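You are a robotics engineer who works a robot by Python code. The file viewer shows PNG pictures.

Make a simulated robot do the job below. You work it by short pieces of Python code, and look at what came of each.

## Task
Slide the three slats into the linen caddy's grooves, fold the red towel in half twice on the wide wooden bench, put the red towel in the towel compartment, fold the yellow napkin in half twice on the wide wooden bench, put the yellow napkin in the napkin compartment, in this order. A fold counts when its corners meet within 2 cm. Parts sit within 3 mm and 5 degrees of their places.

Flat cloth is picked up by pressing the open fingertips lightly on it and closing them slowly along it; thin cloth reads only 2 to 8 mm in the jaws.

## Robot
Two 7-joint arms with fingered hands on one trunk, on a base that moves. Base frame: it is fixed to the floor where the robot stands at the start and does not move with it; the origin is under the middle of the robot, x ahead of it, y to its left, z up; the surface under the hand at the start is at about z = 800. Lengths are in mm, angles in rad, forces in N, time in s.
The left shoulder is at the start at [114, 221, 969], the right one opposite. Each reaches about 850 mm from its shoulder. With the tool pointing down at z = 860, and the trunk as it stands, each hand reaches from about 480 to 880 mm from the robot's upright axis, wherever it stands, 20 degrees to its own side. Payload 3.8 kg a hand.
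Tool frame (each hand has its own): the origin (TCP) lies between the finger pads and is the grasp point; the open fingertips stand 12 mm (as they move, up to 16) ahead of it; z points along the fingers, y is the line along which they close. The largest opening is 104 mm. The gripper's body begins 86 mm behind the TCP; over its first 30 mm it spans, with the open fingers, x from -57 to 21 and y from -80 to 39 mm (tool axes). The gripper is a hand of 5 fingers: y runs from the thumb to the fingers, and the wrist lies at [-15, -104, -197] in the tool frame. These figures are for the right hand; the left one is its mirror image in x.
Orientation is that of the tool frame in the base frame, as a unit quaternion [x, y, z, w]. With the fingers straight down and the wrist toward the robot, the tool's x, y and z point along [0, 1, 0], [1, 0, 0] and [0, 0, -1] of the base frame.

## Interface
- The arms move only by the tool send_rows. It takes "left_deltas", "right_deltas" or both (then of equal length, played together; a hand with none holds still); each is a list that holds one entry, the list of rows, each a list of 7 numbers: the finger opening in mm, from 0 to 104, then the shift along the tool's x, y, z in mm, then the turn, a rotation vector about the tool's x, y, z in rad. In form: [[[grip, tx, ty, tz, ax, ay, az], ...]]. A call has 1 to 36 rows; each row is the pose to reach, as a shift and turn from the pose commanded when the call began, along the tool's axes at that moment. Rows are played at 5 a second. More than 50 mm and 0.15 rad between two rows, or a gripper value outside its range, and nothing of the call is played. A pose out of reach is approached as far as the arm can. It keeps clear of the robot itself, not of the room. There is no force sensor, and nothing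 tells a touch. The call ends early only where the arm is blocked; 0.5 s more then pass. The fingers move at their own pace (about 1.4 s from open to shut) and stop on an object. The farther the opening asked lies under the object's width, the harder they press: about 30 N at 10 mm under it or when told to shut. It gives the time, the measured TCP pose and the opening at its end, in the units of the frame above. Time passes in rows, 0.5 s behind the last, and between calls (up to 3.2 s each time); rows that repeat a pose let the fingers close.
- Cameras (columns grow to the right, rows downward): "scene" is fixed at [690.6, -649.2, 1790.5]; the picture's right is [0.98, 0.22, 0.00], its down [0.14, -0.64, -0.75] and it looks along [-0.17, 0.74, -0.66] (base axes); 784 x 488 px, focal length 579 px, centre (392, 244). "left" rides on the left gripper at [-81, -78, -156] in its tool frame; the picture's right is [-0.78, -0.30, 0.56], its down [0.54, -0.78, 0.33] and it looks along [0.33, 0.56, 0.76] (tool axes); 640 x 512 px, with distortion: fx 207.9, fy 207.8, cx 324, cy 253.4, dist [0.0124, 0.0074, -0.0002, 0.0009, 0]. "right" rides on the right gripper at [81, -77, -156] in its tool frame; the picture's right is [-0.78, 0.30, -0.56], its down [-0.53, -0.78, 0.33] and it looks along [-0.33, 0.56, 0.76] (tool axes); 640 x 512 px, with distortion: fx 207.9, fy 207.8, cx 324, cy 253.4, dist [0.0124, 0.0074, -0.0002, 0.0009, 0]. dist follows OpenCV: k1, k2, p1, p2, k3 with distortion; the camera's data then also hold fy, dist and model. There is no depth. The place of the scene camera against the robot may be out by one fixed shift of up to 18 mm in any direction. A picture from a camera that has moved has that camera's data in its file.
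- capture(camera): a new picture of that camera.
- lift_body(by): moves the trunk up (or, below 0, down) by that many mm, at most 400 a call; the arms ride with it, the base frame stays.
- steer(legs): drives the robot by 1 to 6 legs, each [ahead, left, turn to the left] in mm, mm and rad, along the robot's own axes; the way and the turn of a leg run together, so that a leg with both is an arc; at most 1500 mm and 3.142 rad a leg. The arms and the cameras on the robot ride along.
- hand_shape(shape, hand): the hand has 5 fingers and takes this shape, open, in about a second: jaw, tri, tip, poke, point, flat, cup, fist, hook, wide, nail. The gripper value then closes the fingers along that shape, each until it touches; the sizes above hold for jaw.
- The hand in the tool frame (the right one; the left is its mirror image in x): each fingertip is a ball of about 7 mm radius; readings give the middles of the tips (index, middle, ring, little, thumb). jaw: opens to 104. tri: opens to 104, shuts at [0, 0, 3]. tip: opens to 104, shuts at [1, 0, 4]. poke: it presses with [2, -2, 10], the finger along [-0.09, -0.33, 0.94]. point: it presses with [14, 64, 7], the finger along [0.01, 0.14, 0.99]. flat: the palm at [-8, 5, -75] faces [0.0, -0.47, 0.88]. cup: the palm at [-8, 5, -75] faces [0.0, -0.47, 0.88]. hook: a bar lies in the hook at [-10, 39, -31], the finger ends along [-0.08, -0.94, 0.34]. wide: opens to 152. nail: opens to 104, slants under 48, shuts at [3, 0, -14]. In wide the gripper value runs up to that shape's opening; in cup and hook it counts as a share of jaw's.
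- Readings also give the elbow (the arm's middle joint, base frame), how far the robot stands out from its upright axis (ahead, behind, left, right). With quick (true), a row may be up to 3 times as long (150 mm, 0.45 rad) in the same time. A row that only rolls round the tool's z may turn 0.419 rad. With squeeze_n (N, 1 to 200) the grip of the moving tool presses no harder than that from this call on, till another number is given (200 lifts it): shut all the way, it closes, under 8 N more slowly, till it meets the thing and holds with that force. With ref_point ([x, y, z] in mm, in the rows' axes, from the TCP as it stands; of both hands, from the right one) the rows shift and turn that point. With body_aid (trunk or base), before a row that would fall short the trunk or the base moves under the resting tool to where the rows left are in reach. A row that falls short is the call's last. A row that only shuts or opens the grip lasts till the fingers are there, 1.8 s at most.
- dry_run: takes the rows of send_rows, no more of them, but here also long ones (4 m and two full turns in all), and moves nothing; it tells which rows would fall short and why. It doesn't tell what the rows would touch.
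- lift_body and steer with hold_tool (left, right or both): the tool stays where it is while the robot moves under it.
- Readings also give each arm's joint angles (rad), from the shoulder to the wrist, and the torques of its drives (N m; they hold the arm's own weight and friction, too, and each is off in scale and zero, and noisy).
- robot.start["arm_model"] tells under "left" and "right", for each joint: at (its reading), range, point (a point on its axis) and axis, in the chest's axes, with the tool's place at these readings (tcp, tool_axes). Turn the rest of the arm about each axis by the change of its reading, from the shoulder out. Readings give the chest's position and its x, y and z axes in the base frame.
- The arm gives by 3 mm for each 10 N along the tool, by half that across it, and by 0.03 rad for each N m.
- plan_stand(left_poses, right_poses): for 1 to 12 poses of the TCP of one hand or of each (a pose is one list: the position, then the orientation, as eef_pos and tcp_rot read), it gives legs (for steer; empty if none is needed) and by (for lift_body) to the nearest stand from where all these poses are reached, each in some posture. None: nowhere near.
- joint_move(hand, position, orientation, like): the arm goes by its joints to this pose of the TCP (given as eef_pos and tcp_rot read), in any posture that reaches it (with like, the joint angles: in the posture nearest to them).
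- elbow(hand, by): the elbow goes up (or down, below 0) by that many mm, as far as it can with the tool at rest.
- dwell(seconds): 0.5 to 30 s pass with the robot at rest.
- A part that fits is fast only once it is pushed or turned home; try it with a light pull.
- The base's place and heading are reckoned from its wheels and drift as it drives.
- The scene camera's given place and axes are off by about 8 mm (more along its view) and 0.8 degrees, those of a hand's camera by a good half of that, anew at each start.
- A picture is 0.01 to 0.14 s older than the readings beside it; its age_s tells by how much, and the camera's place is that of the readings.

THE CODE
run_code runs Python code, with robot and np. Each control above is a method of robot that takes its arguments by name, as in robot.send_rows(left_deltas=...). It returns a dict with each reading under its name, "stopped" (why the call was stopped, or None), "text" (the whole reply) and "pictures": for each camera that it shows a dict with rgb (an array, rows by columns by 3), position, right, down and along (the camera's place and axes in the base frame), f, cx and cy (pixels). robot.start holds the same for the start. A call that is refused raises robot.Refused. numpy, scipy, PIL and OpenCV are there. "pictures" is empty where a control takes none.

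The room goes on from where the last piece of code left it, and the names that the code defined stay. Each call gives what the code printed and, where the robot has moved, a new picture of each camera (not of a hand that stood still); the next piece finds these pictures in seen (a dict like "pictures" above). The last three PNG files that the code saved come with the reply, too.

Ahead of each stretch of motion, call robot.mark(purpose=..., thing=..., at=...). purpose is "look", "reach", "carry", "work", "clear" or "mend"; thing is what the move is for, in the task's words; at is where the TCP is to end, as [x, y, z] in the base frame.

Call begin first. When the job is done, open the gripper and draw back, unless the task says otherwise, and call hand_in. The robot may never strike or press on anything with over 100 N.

Request:
begin()

```text
The code runs in /workdir/runs/start0.
time: 0.0
left_eef_pos: [406.4, 421.5, 1068.5]
left_tcp_rot: [0.707, 0.707, 0.0, 0.0]
left_grip_width: 103.7
left_shape: jaw
left_fingertips: [[-5.7, 57.3, 2.7], [11.3, 59.1, 4.2], [27.6, 59.9, -0.6], [43.2, 57.3, -19.7], [0.0, -59.2, 2.0]]
left_joint angles: [0.616, 1.578, 0.768, 1.89, 1.695, -1.911, 0.346]
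left_joint torques: [4.99, 11.1, 4.58, -0.82, -0.22, 0.73, -0.05]
left_elbow: [130.0, 514.3, 997.2]
right_eef_pos: [468.9, 56.8, 1046.3]
right_tcp_rot: [0.707, 0.708, 0.0, 0.0]
right_grip_width: 103.6
right_shape: jaw
right_fingertips: [[5.9, 58.6, 2.7], [-11.5, 59.5, 3.9], [-27.9, 59.1, 0.1], [-43.2, 57.1, -18.8], [-0.1, -59.7, 1.6]]
right_joint angles: [2.334, 0.19, -1.105, 1.698, -1.794, 2.004, -1.745]
right_joint torques: [12.17, 1.82, 6.61, -1.92, -0.73, -0.24, 0.19]
right_elbow: [376.9, -248.9, 1088.4]
trunk travel left (down, up): [-75.0, 381.0]
robot x, y, heading: [3.8, 2.1, -0.001]
stands out: [545.0, 316.0, 573.0, 316.0]
chest position: [77.7, -0.3, 983.8]
chest axes: [[0.9295, -0.0001, -0.3689], [0.0, 1.0, -0.0001], [0.3689, 0.0001, 0.9295]]
at 0 s; pictures: scene, right, left
```

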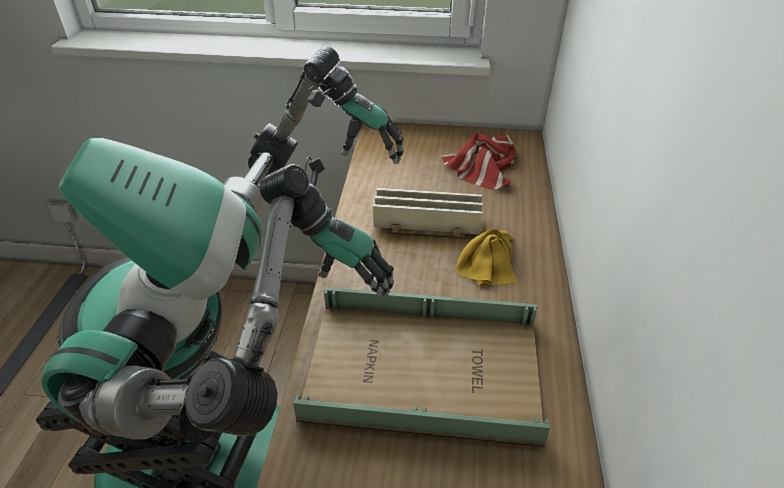

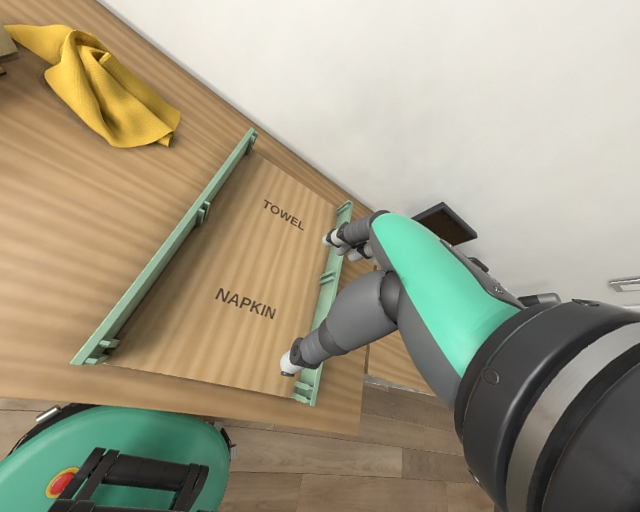

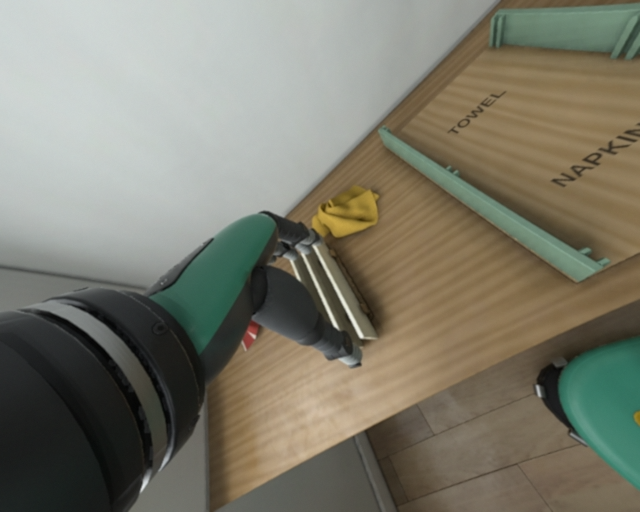

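```python
import numpy as np, cv2, json
from PIL import Image
S=robot.start
print(S.keys())
for k,p in S['pictures'].items():
    print(k,{a:b for a,b in p.items() if a!='rgb'})
print(json.dumps(S['arm_model']))
im=S['pictures']['scene']['rgb']
Image.fromarray(im[100:488,270:620]).resize((1400,1552),Image.LANCZOS).save('s.png')
Image.fromarray(S['pictures']['right']['rgb']).resize((1600,1280),Image.LANCZOS).save('r.png')
Image.fromarray(S['pictures']['left']['rgb']).resize((1600,1280),Image.LANCZOS).save('l.png')
print([m for m in dir(robot) if not m.startswith('_')])
```

```text
dict_keys(['stopped', 'text', 'time', 'left_eef_pos', 'left_tcp_rot', 'left_grip_width', 'left_shape', 'left_fingertips', 'left_joint angles', 'left_joint torques', 'left_elbow', 'right_eef_pos', 'right_tcp_rot', 'right_grip_width', 'right_shape', 'right_fingertips', 'right_joint angles', 'right_joint torques', 'right_elbow', 'trunk travel left (down, up)', 'robot x, y, heading', 'stands out', 'chest position', 'chest axes', 'pictures', 'arm_model'])
scene {'position': array([ 690.6, -649.2, 1790.5]), 'right': array([0.9757, 0.2193, 0.    ]), 'down': array([ 0.144 , -0.6406, -0.7542]), 'along': array([-0.1654,  0.7359, -0.6566]), 'f': 578.7, 'cx': 392.0, 'cy': 244.0, 'age_s': 0.088}
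right {'position': array([ 392.4,  136.5, 1204.5]), 'right': array([ 0.2965, -0.7762,  0.5564]), 'down': array([-0.7767, -0.535 , -0.3323]), 'along': array([ 0.5556, -0.3337, -0.7615]), 'f': 207.9, 'cx': 324.0, 'cy': 253.4, 'fy': 207.8, 'dist': array([ 0.0124,  0.0074, -0.0002,  0.0009,  0.    ]), 'model': 'radial', 'age_s': 0.04}
left {'position': array([ 328. ,  340.7, 1223.2]), 'right': array([-0.2956, -0.7762, -0.5569]), 'down': array([-0.7769,  0.5345, -0.3327]), 'along': array([ 0.556 ,  0.3344, -0.761 ]), 'f': 207.9, 'cx': 324.0, 'cy': 253.4, 'fy': 207.8, 'dist': array([ 0.0124,  0.0074, -0.0002,  0.0009,  0.    ]), 'model': 'radial', 'age_s': 0.039}
{"left": {"at": [0.61662, 1.57725, 0.7676, 1.89089, 1.69524, -1.91061, 0.3447], "range": [[-1.15192, 2.96706], [-0.40143, 2.56563], [-2.56563, 2.56563], [0.03491, 2.51327], [-2.86234, 2.86234], [-2.00713, 2.00713], [-3.00197, 3.00197]], "point": [[39.6, 151.9, 0.2], [39.6, 221.0, 0.2], [39.3, 308.6, 0.7], [44.0, 512.8, 30.8], [64.2, 507.4, 137.8], [103.7, 436.3, 345.5], [150.6, 436.3, 316.9]], "axis": [[0.0001, -1.0, -0.0001], [0.8156, 0.0, 0.5786], [0.0038, -1.0, -0.0053], [0.9827, 0.0047, -0.1852], [-0.177, 0.3189, -0.9311], [-0.1763, -0.941, -0.2888], [-0.8539, 0.0003, 0.5204]], "slides": [false, false, false, false, false, false, false], "tcp": [273.5, 421.2, 200.7], "tool_axes": [[0.0005, 1.0, 0.0002], [0.9295, -0.0005, 0.3688], [0.3688, 0.0, -0.9295]]}, "right": {"at": [2.33316, 0.19094, -1.10392, 1.69768, -1.79455, 2.00416, -1.74533], "range": [[-1.15192, 2.96706], [-0.40143, 2.56563], [-2.56563, 2.56563], [0.03491, 2.51327], [-2.86234, 2.86234], [-2.00713, 2.00713], [-3.00197, 3.00197]], "point": [[39.6, -152.2, 0.1], [39.6, -221.2, 0.1], [101.8, -237.9, 59.6], [241.3, -250.8, 211.3], [232.4, -159.3, 269.9], [170.7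, 40.1, 348.7], [217.7, 40.1, 320.1]], "axis": [[0.0001, -1.0, -0.0001], [0.6909, 0.0001, -0.723], [0.7098, -0.1899, 0.6783], [-0.6787, -0.442, 0.5865], [-0.2767, 0.8937, 0.3533], [-0.5127, 0.1737, -0.8408], [0.8538, 0.0003, -0.5206]], "slides": [false, false, false, false, false, false, false], "tcp": [340.5, 55.1, 203.9], "tool_axes": [[-0.0002, 1.0, 0.0002], [0.9296, 0.0001, 0.3686], [0.3686, 0.0002, -0.9296]]}}
['Refused', 'start']
at 0 s; pictures: s.png, r.png, l.png
```

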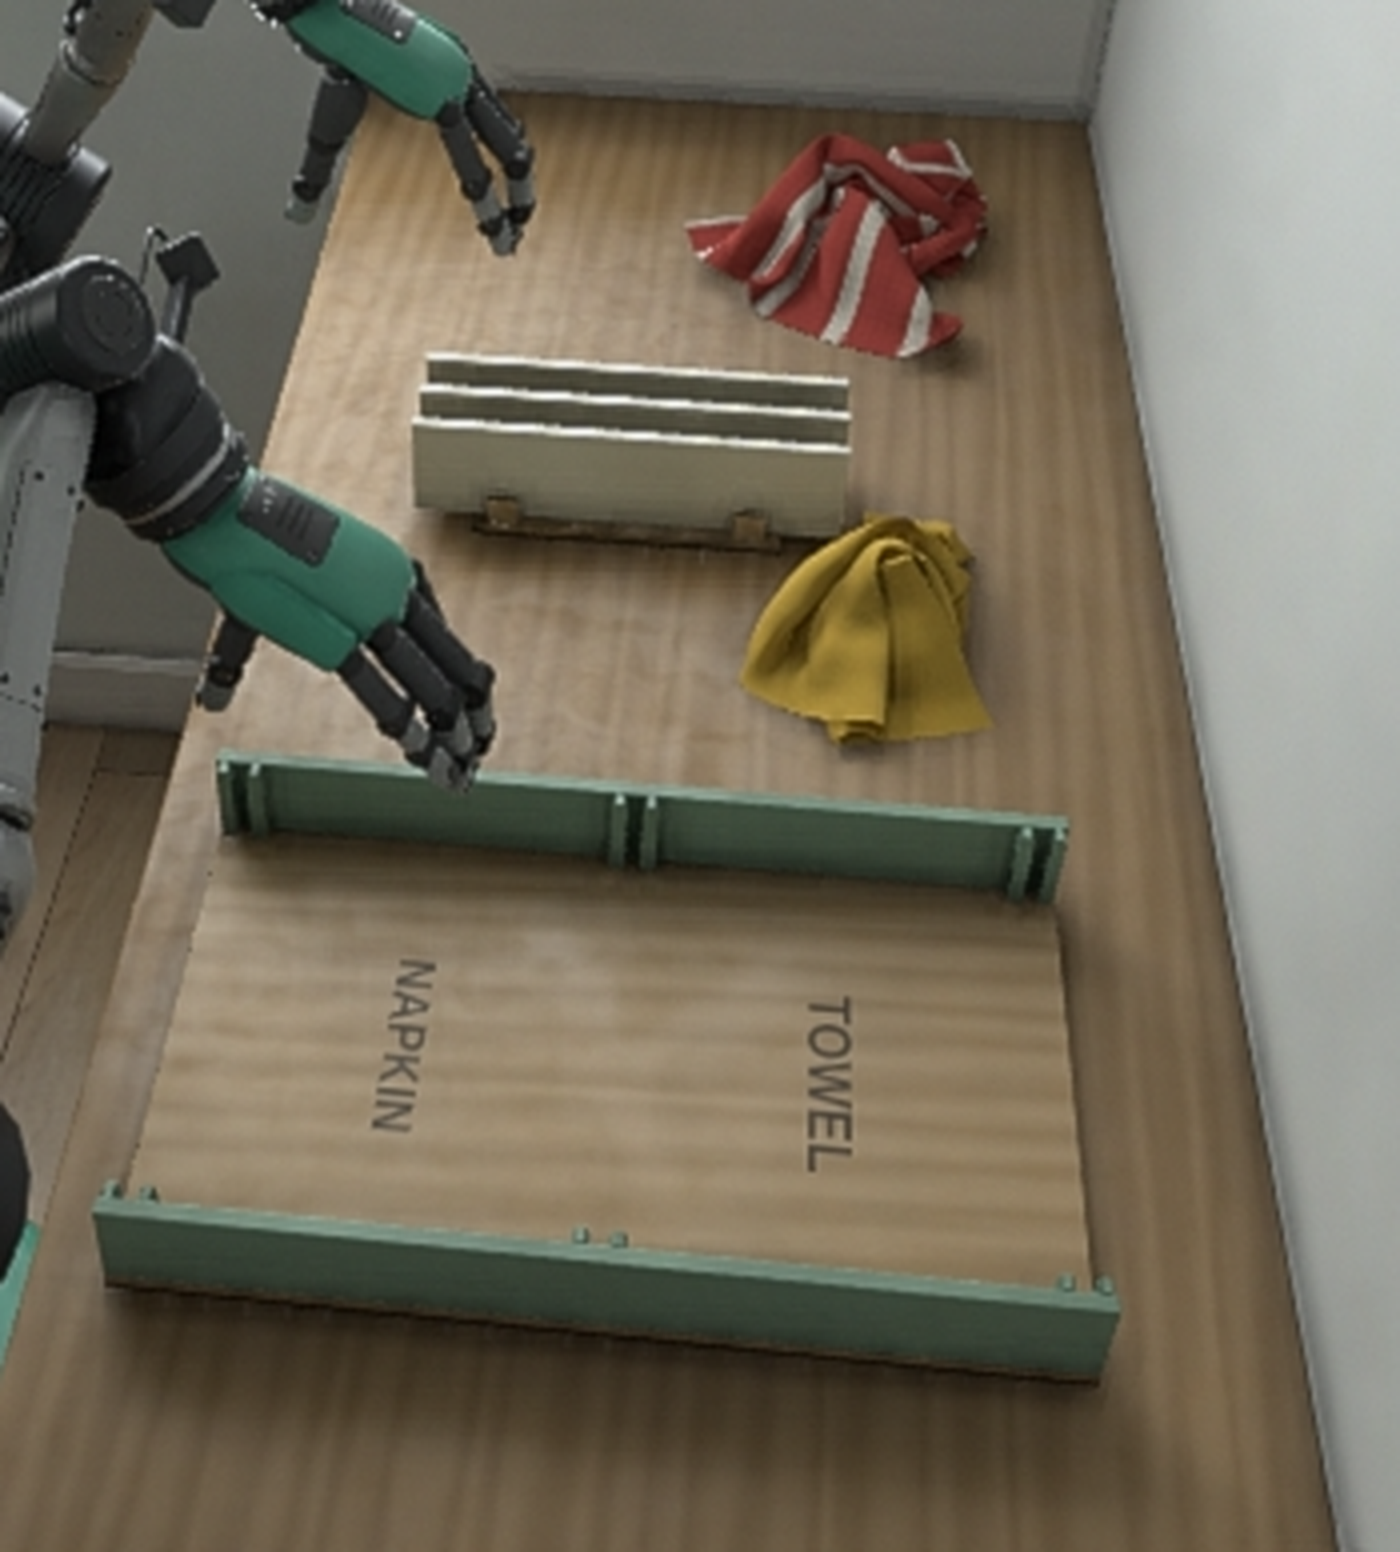

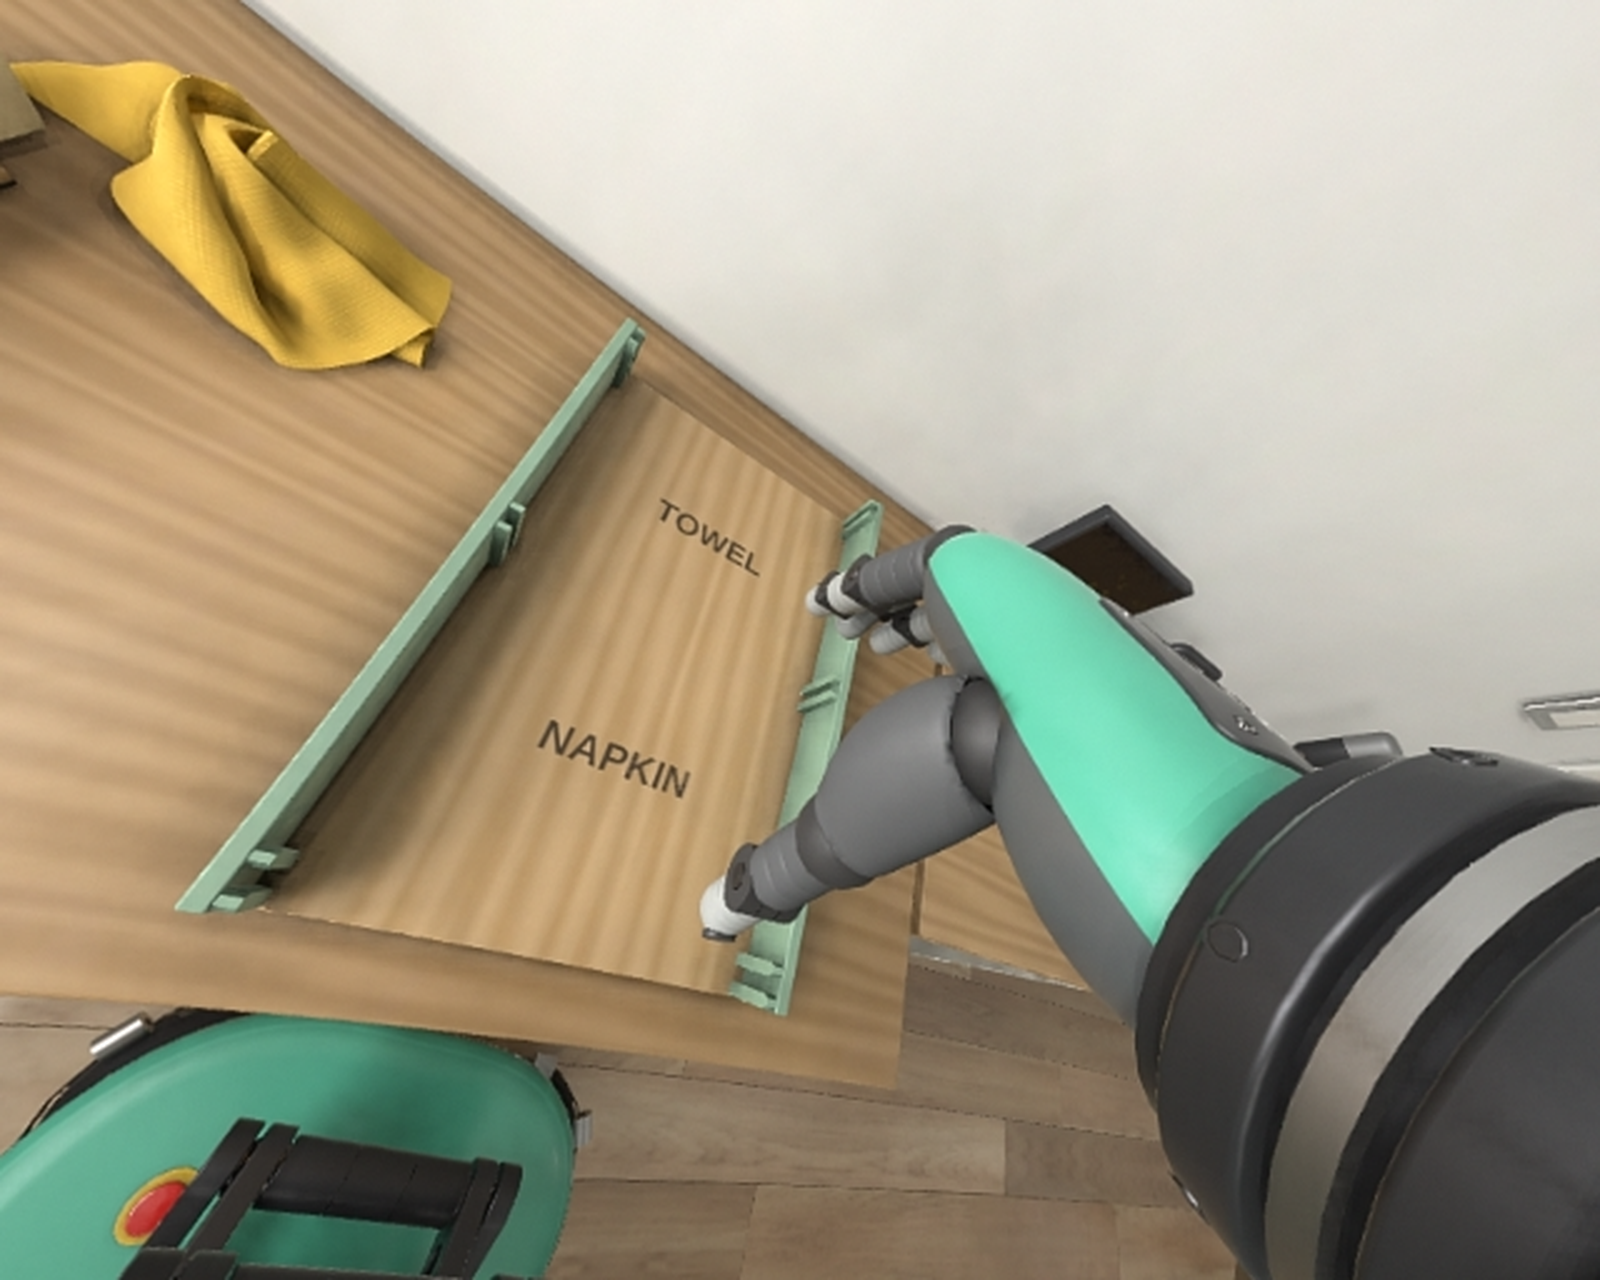

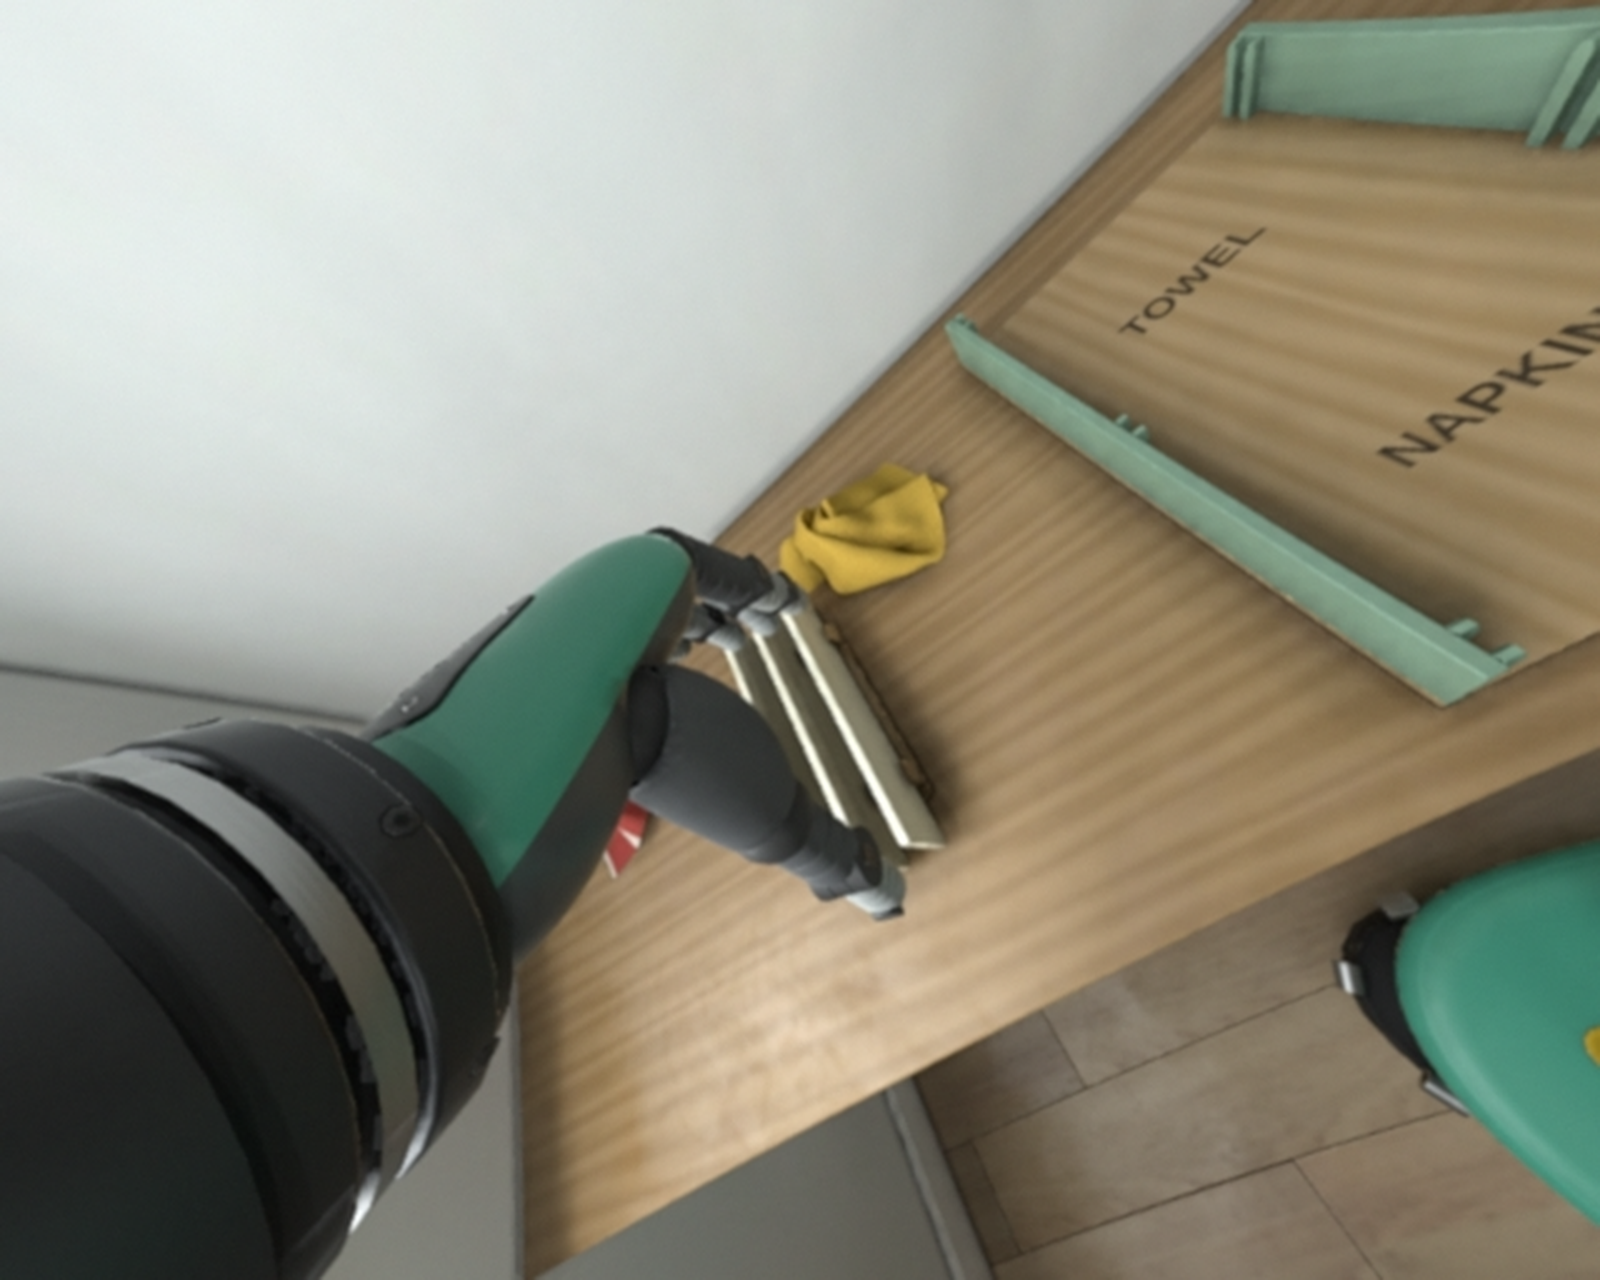

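```python
from scipy.spatial.transform import Rotation as Rot
from scipy.optimize import least_squares
np.set_printoptions(precision=1,suppress=True,linewidth=160)
def camR(p): return np.array([p['right'],p['down'],p['along']],float)
def Kd(p):
    K=np.array([[p['f'],0,p['cx']],[0,p.get('fy',p['f']),p['cy']],[0,0,1.]])
    d=np.array(p.get('dist',np.zeros(5)),float)
    return K,d
def proj(p,X):
    X=np.asarray(X,float); sh=X.shape[:-1]; X=X.reshape(-1,3)
    c=(X-p['position'])@camR(p).T
    z=np.where(c[:,2]>1,c[:,2],np.nan)
    x=c[:,0]/z;y=c[:,1]/z
    K,d=Kd(p); r2=x*x+y*y
    rad=1+d[0]*r2+d[1]*r2*r2+d[4]*r2**3
    xd=x*rad+2*d[2]*x*y+d[3]*(r2+2*x*x); yd=y*rad+d[2]*(r2+2*y*y)+2*d[3]*x*y
    return np.stack([K[0,0]*xd+K[0,2],K[1,1]*yd+K[1,2]],-1).reshape(sh+(2,))
def ray(p,uv):
    K,d=Kd(p); uv=np.asarray(uv,float).reshape(-1,1,2)
    n=cv2.undistortPointsIter(uv,K,d,None,None,(3,50,1e-10)).reshape(-1,2)
    v=np.c_[n,np.ones(len(n))]@camR(p)
    return v/np.linalg.norm(v,axis=1,keepdims=True)
def onz(p,uv,z):
    v=ray(p,uv); t=(z-p['position'][2])/v[:,2]
    o=p['position']+v*t[:,None]
    return o[0] if np.ndim(uv)==1 else o
def tri(obs):
    A=np.zeros((3,3));b=np.zeros(3)
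    for p,uv in obs:
        v=ray(p,uv)[0];M=np.eye(3)-np.outer(v,v);A+=M;b+=M@p['position']
    X=np.linalg.solve(A,b)
    return X,[np.round(proj(p,X)-np.array(uv),1).tolist() for p,uv in obs]
def ortho(p,z,xr,yr,s=1.5,grid=50):
    # up = +x, left = +y
    xs=np.arange(xr[1],xr[0],-1/s); ys=np.arange(yr[1],yr[0],-1/s)
    Y,X=np.meshgrid(ys,xs)
    uv=proj(p,np.stack([X,Y,np.full_like(X,z)],-1)); uv=np.nan_to_num(uv,nan=-10).astype(np.float32)
    im=cv2.remap(np.ascontiguousarray(p['rgb']),uv[...,0],uv[...,1],cv2.INTER_CUBIC)
    if grid:
        ov=im.copy()
        for x in range(int(np.ceil(xr[0]/grid))*grid,int(xr[1]),grid):
            r=int(round((xr[1]-x)*s)); cv2.line(ov,(0,r),(im.shape[1],r),(0,255,255),1)
        for y in range(int(np.ceil(yr[0]/grid))*grid,int(yr[1]),grid):
            c=int(round((yr[1]-y)*s)); cv2.line(ov,(c,0),(c,im.shape[0]),(0,255,255),1)
        im=cv2.addWeighted(ov,.25,im,.75,0)
        for x in range(int(np.ceil(xr[0]/grid))*grid,int(xr[1]),grid):
            r=int(round((xr[1]-x)*s)); cv2.putText(im,str(x),(2,r-2),0,.45,(0,0,255),1,cv2.LINE_AA)
        for y in range(int(np.ceil(yr[0]/grid))*grid,int(yr[1]),grid):
            c=int(round((yr[1]-y)*s)); cv2.putText(im,str(y),(c+2,14),0,.45,(0,0,255),1,cv2.LINE_AA)
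    return im
def save(im,n): Image.fromarray(im).save(n)
def crop(p,u0,v0,u1,v1,s=8,step=10,pts=None):
    im=p['rgb'] if isinstance(p,dict) else p
    us=u0+(np.arange((u1-u0)*s))/s; vs=v0+np.arange((v1-v0)*s)/s
    U,V=np.meshgrid(us,vs)
    o=cv2.remap(np.ascontiguousarray(im),U.astype(np.float32),V.astype(np.float32),cv2.INTER_CUBIC)
    for u in range(int(np.ceil(u0/step))*step,u1,step):
        c=int((u-u0)*s); cv2.line(o,(c,0),(c,8),(0,0,255),1); cv2.putText(o,str(u),(c+2,20),0,.4,(0,0,255),1,cv2.LINE_AA)
    for v in range(int(np.ceil(v0/step))*step,v1,step):
        r=int((v-v0)*s); cv2.line(o,(0,r),(8,r),(0,0,255),1); cv2.putText(o,str(v),(10,r+4),0,.4,(0,0,255),1,cv2.LINE_AA)
    if pts is not None:
        for q in np.asarray(pts).reshape(-1,2):
            if np.all(np.isfinite(q)): cv2.circle(o,(int(round((q[0]-u0)*s)),int(round((q[1]-v0)*s))),2,(255,0,255),-1)
    return o
P0=S['pictures']
save(ortho(P0['scene'],800,(250,1050),(-450,1100),1.0),'s.png')
save(ortho(P0['right'],800,(250,1050),(-450,1100),1.0),'r.png')
save(ortho(P0['left'],800,(250,1050),(-450,1100),1.0),'l.png')
```

```text
at 0 s; pictures: s.png, r.png, l.png
```

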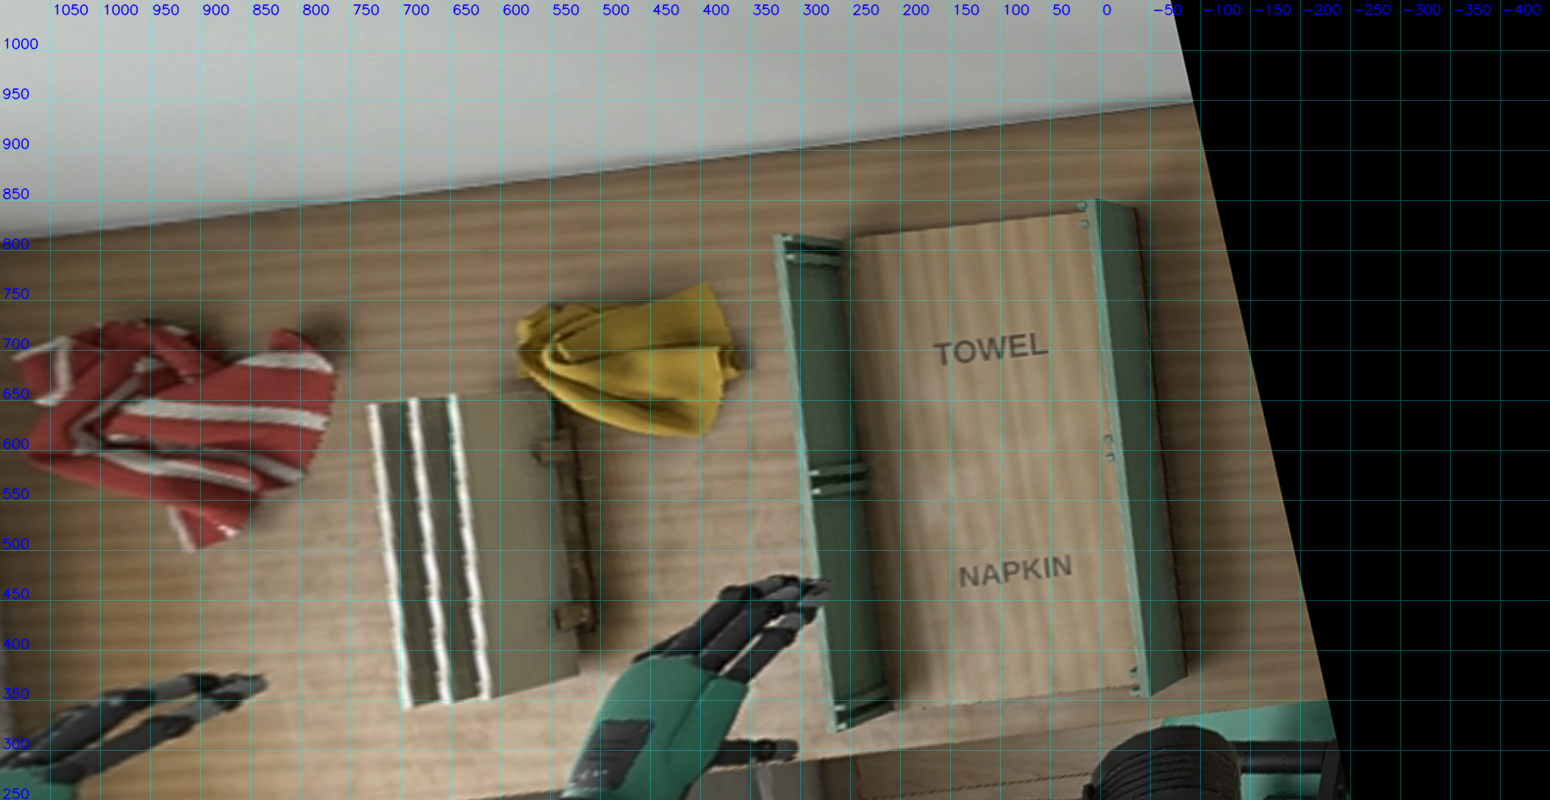

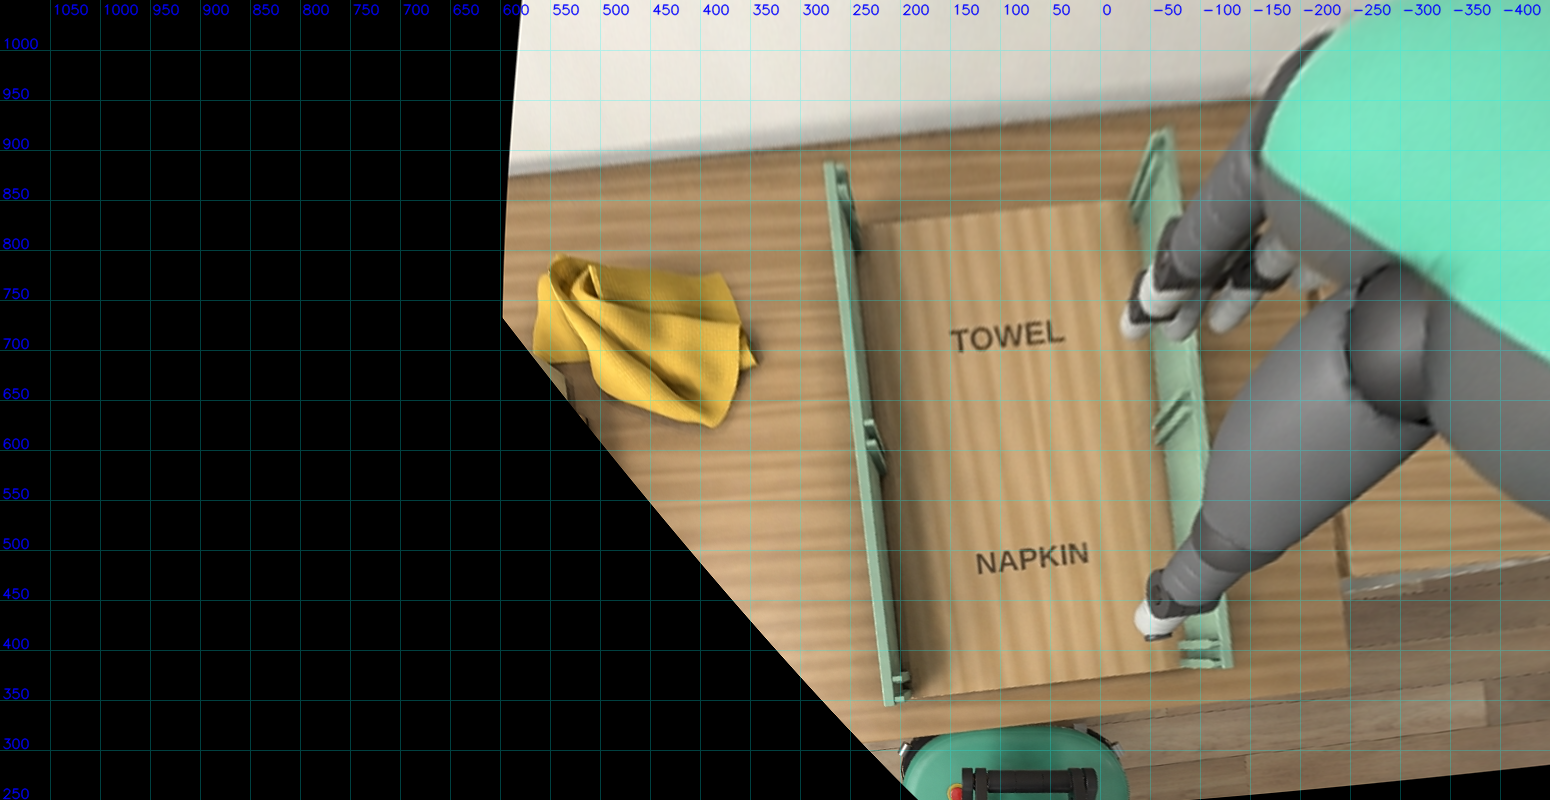

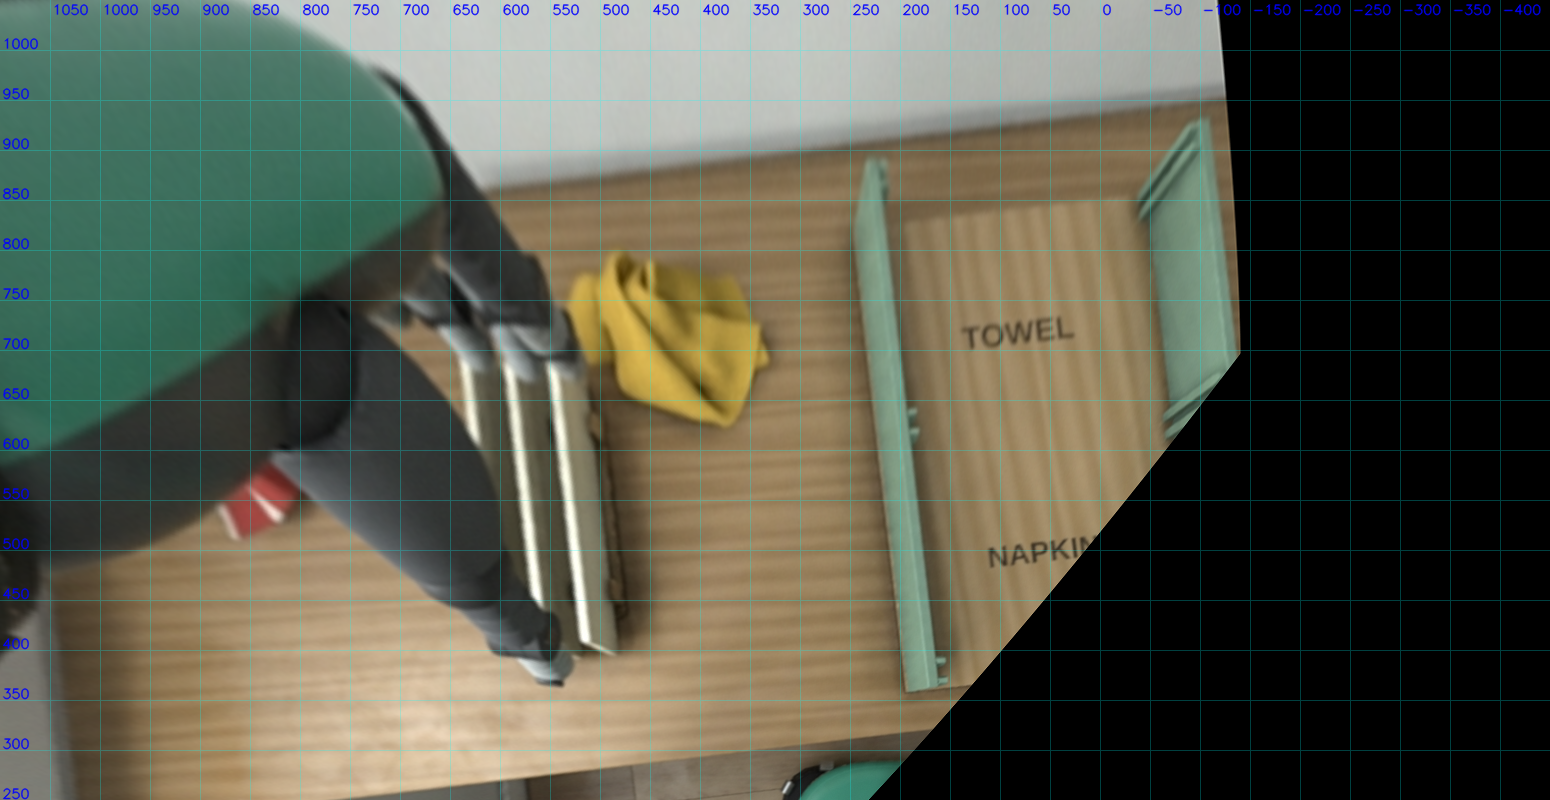

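```python
save(crop(P0['right'],330,170,640,450,s=5,step=20),'r.png')
save(cv2.resize(P0['scene']['rgb'],None,fx=2,fy=2,interpolation=cv2.INTER_CUBIC),'s.png')
# virtual pinhole view from the right camera
def virt(p,look,up=(0,0,1),f=500,W=1400,H=1000):
    look=np.array(look,float);look/=np.linalg.norm(look)
    r=np.cross(look,up);r/=np.linalg.norm(r);d=np.cross(look,r)
    U,V=np.meshgrid(np.arange(W)-W/2,np.arange(H)-H/2)
    X=p['position']+(U[...,None]*r+V[...,None]*d+f*look)
    uv=np.nan_to_num(proj(p,X),nan=-10).astype(np.float32)
    return cv2.remap(np.ascontiguousarray(p['rgb']),uv[...,0],uv[...,1],cv2.INTER_CUBIC)
save(virt(P0['right'],(0.4,-1,-0.8),f=600),'v.png')
```

```text
at 0 s; pictures: r.png, s.png, v.png
```

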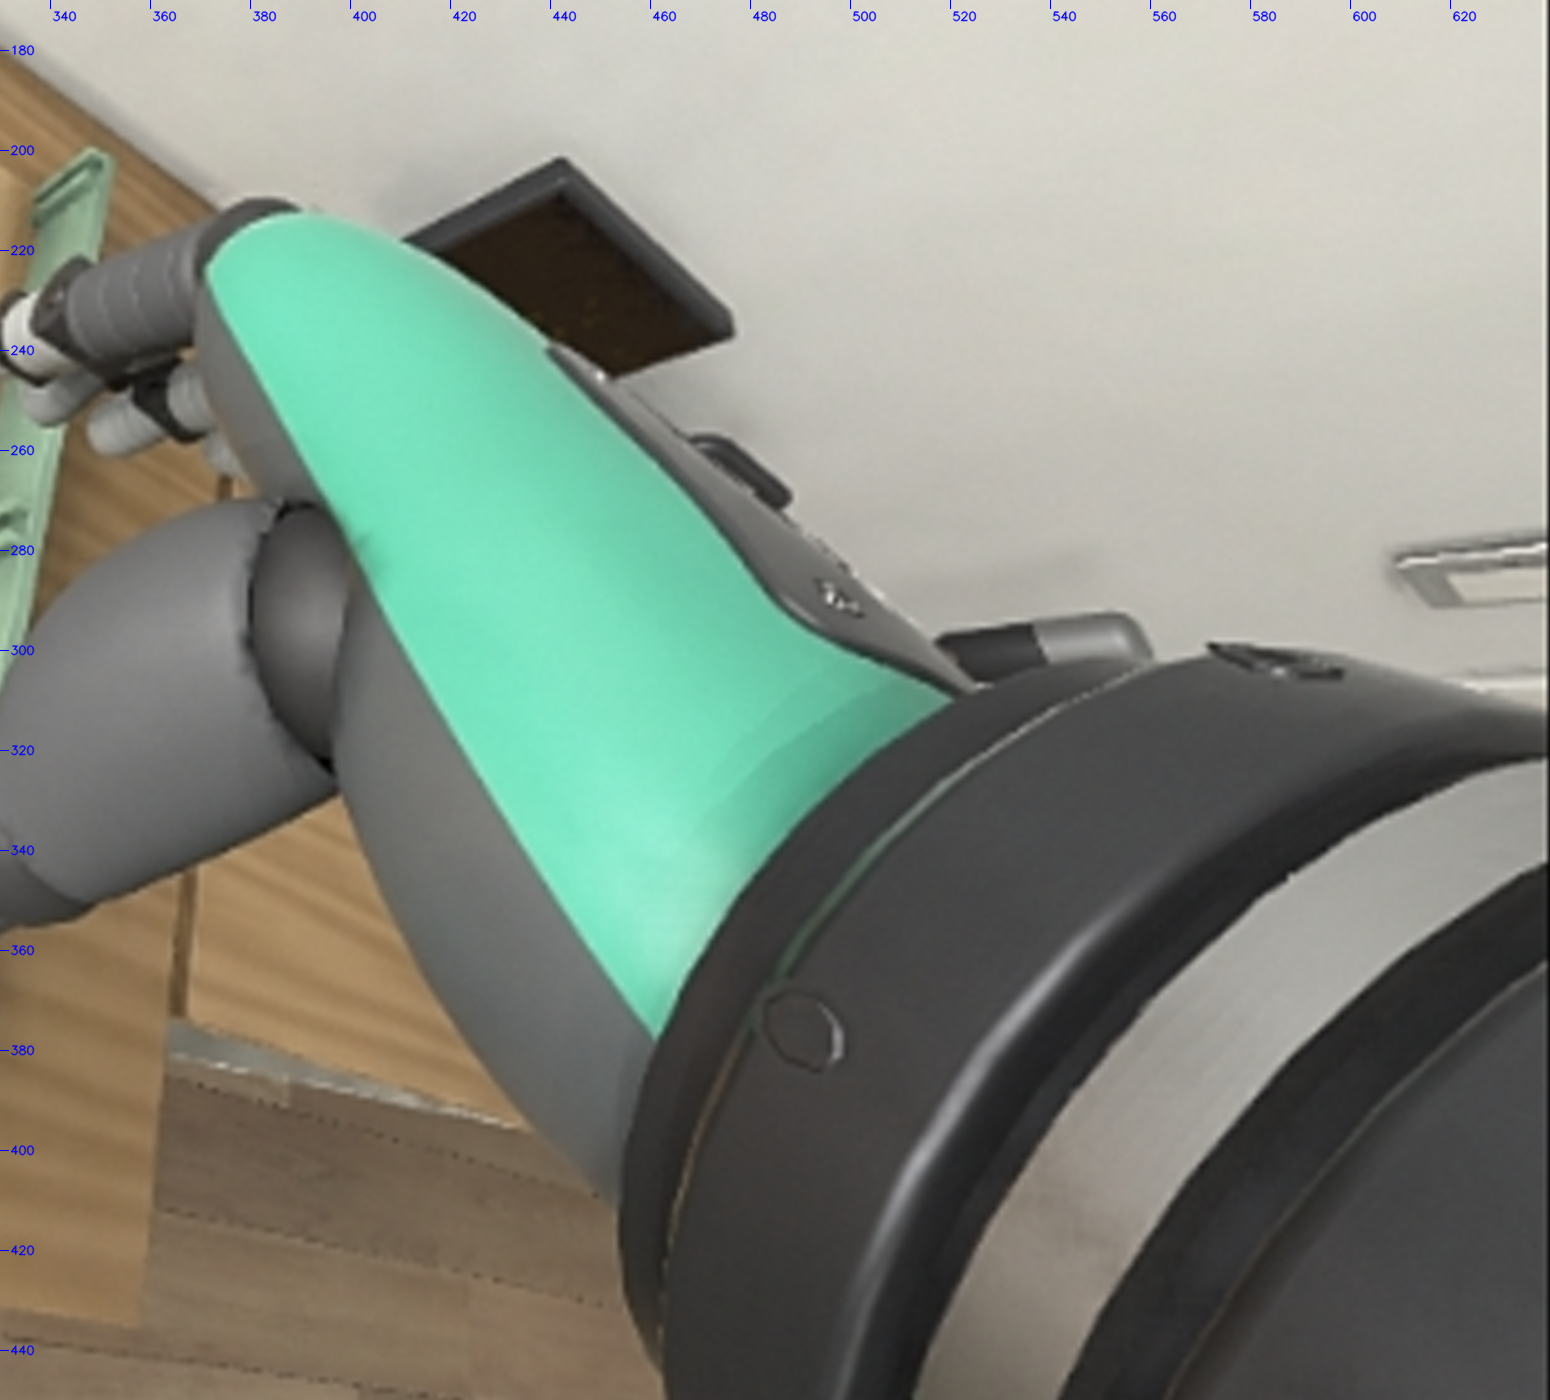

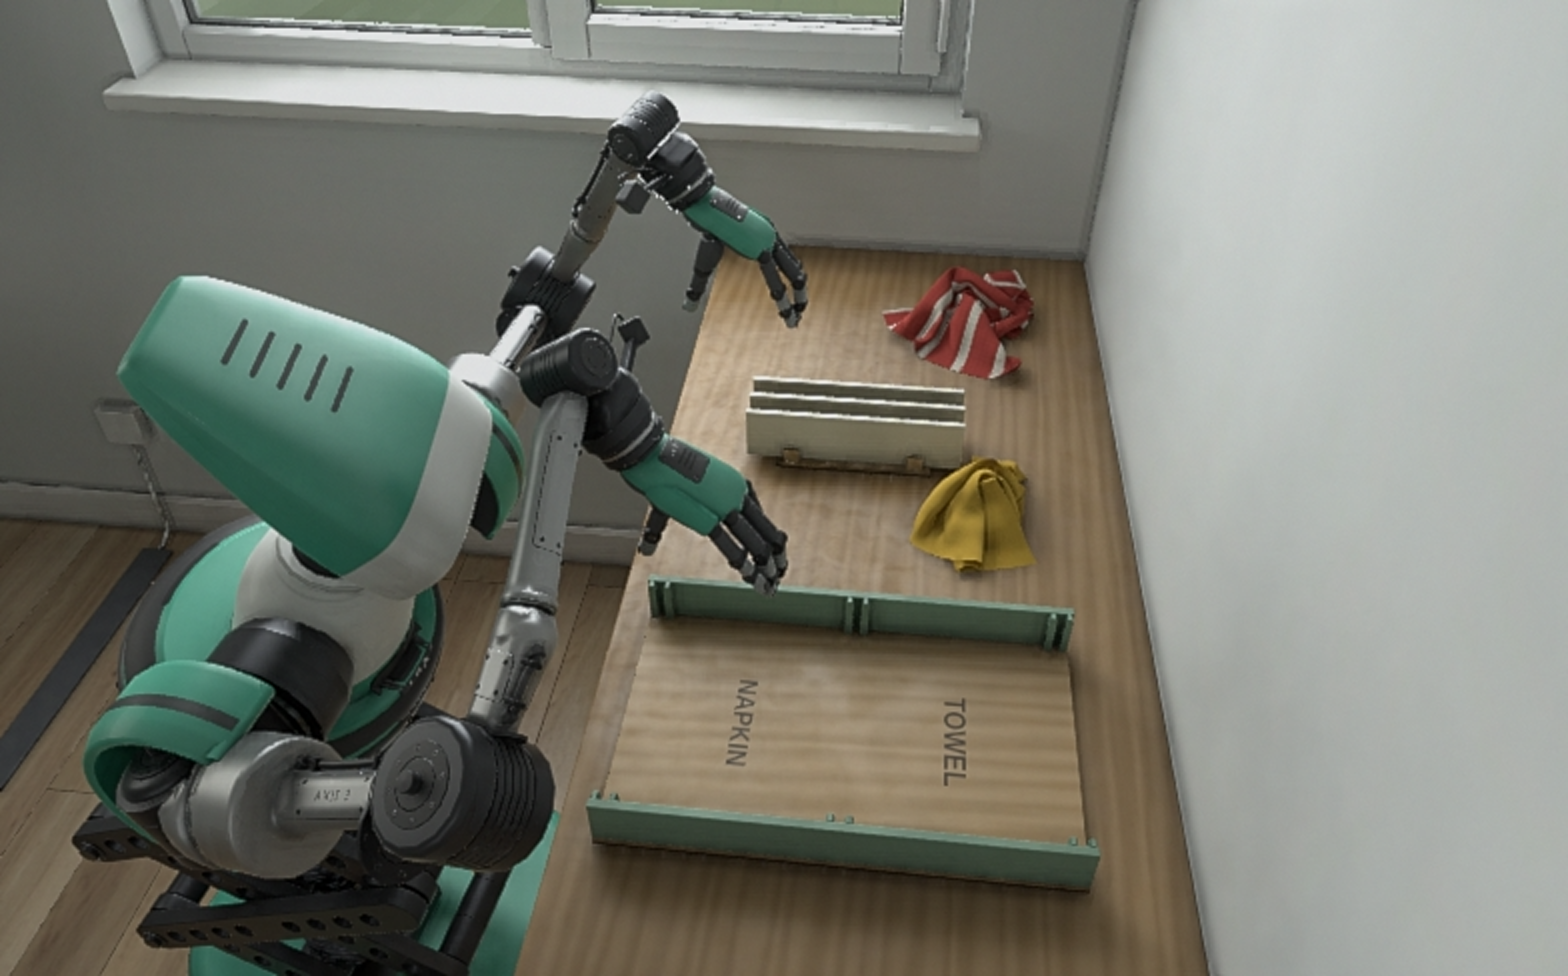

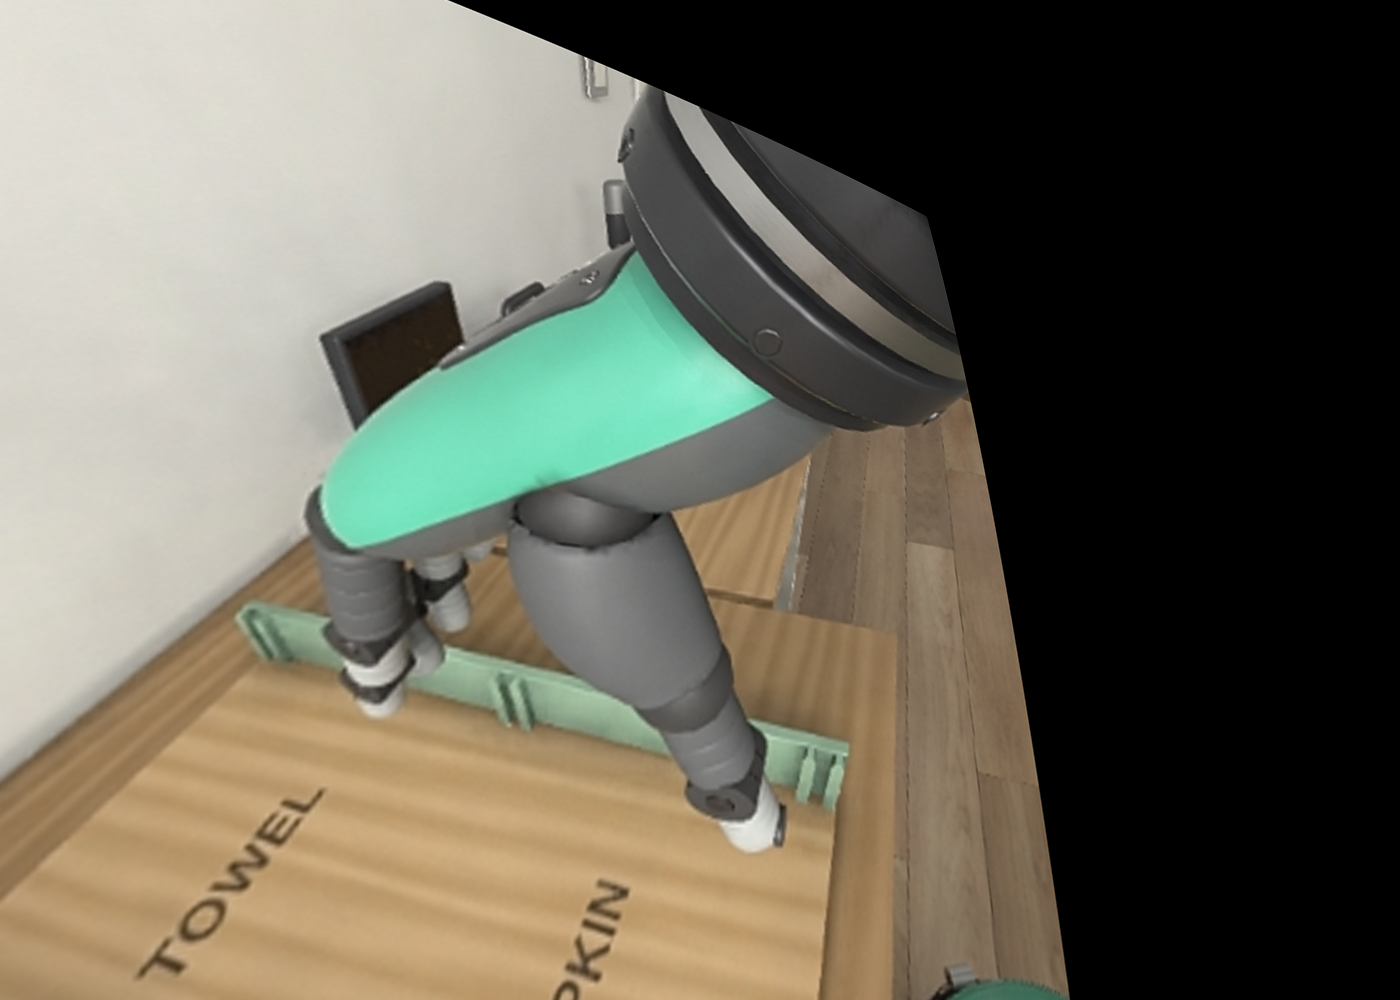

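```python
r=robot.capture(camera='scene'); print(r.keys(), r['pictures'].keys())
def cap(cam,n=4):
    ps=[robot.capture(camera=cam)['pictures'][cam] for i in range(n)]
    p=dict(ps[-1]); p['rgb']=np.clip(np.mean([q['rgb'].astype(float) for q in ps],0)+.5,0,255).astype(np.uint8)
    for k in ('position','right','down','along'): p[k]=np.mean([q[k] for q in ps],0)
    return p
A0={c:cap(c,5) for c in ('scene','right','left')}
for c in A0: print(c,A0[c]['position'],np.round(camR(A0[c]),4).tolist())
def tile(ims,cols):
    h=max(i.shape[0] for i in ims);w=max(i.shape[1] for i in ims)
    rows=(len(ims)+cols-1)//cols
    o=np.zeros((rows*(h+4),cols*(w+4),3),np.uint8)
    for k,i in enumerate(ims):
        o[(k//cols)*(h+4):(k//cols)*(h+4)+i.shape[0],(k%cols)*(w+4):(k%cols)*(w+4)+i.shape[1]]=i
    return o
def around(p,u,v,h=22,s=11,pts=None): 
    u=int(round(u));v=int(round(v)); return crop(p,u-h,v-h,u+h,v+h,s=s,step=5,pts=pts)
p=A0['right']
save(tile([around(p,95,352,26,10),around(p,204,213,26,10),around(p,251,141,26,10),around(p,304,395,26,10),around(p,329,278,26,10),around(p,345,210,26,10)],3),'r.png')
p=A0['scene']
save(tile([around(p,331,299,16,16),around(p,428,307,16,16),around(p,530,315,16,16),around(p,301,408,16,16),around(p,420,413,16,16),around(p,543,431,16,16)],3),'s.png')
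p=A0['left']
save(tile([around(p,592,266,26,10),around(p,453,173,26,10),around(p,385,137,26,10),around(p,497,30,26,10),around(p,614,38,26,10),around(p,365,330,26,10)],3),'l.png')
```

```text
dict_keys(['stopped', 'text', 'taken', 'pictures']) dict_keys(['scene'])
scene [ 690.6 -649.2 1790.5] [[0.9757, 0.2193, 0.0], [0.144, -0.6406, -0.7542], [-0.1654, 0.7359, -0.6566]]
right [ 392.4  136.5 1204.5] [[0.2965, -0.7762, 0.5564], [-0.7767, -0.535, -0.3323], [0.5556, -0.3337, -0.7615]]
left [ 328.   340.7 1223.2] [[-0.2956, -0.7762, -0.5569], [-0.7769, 0.5345, -0.3327], [0.556, 0.3344, -0.761]]
at 0 s; pictures: r.png, s.png, l.png
```

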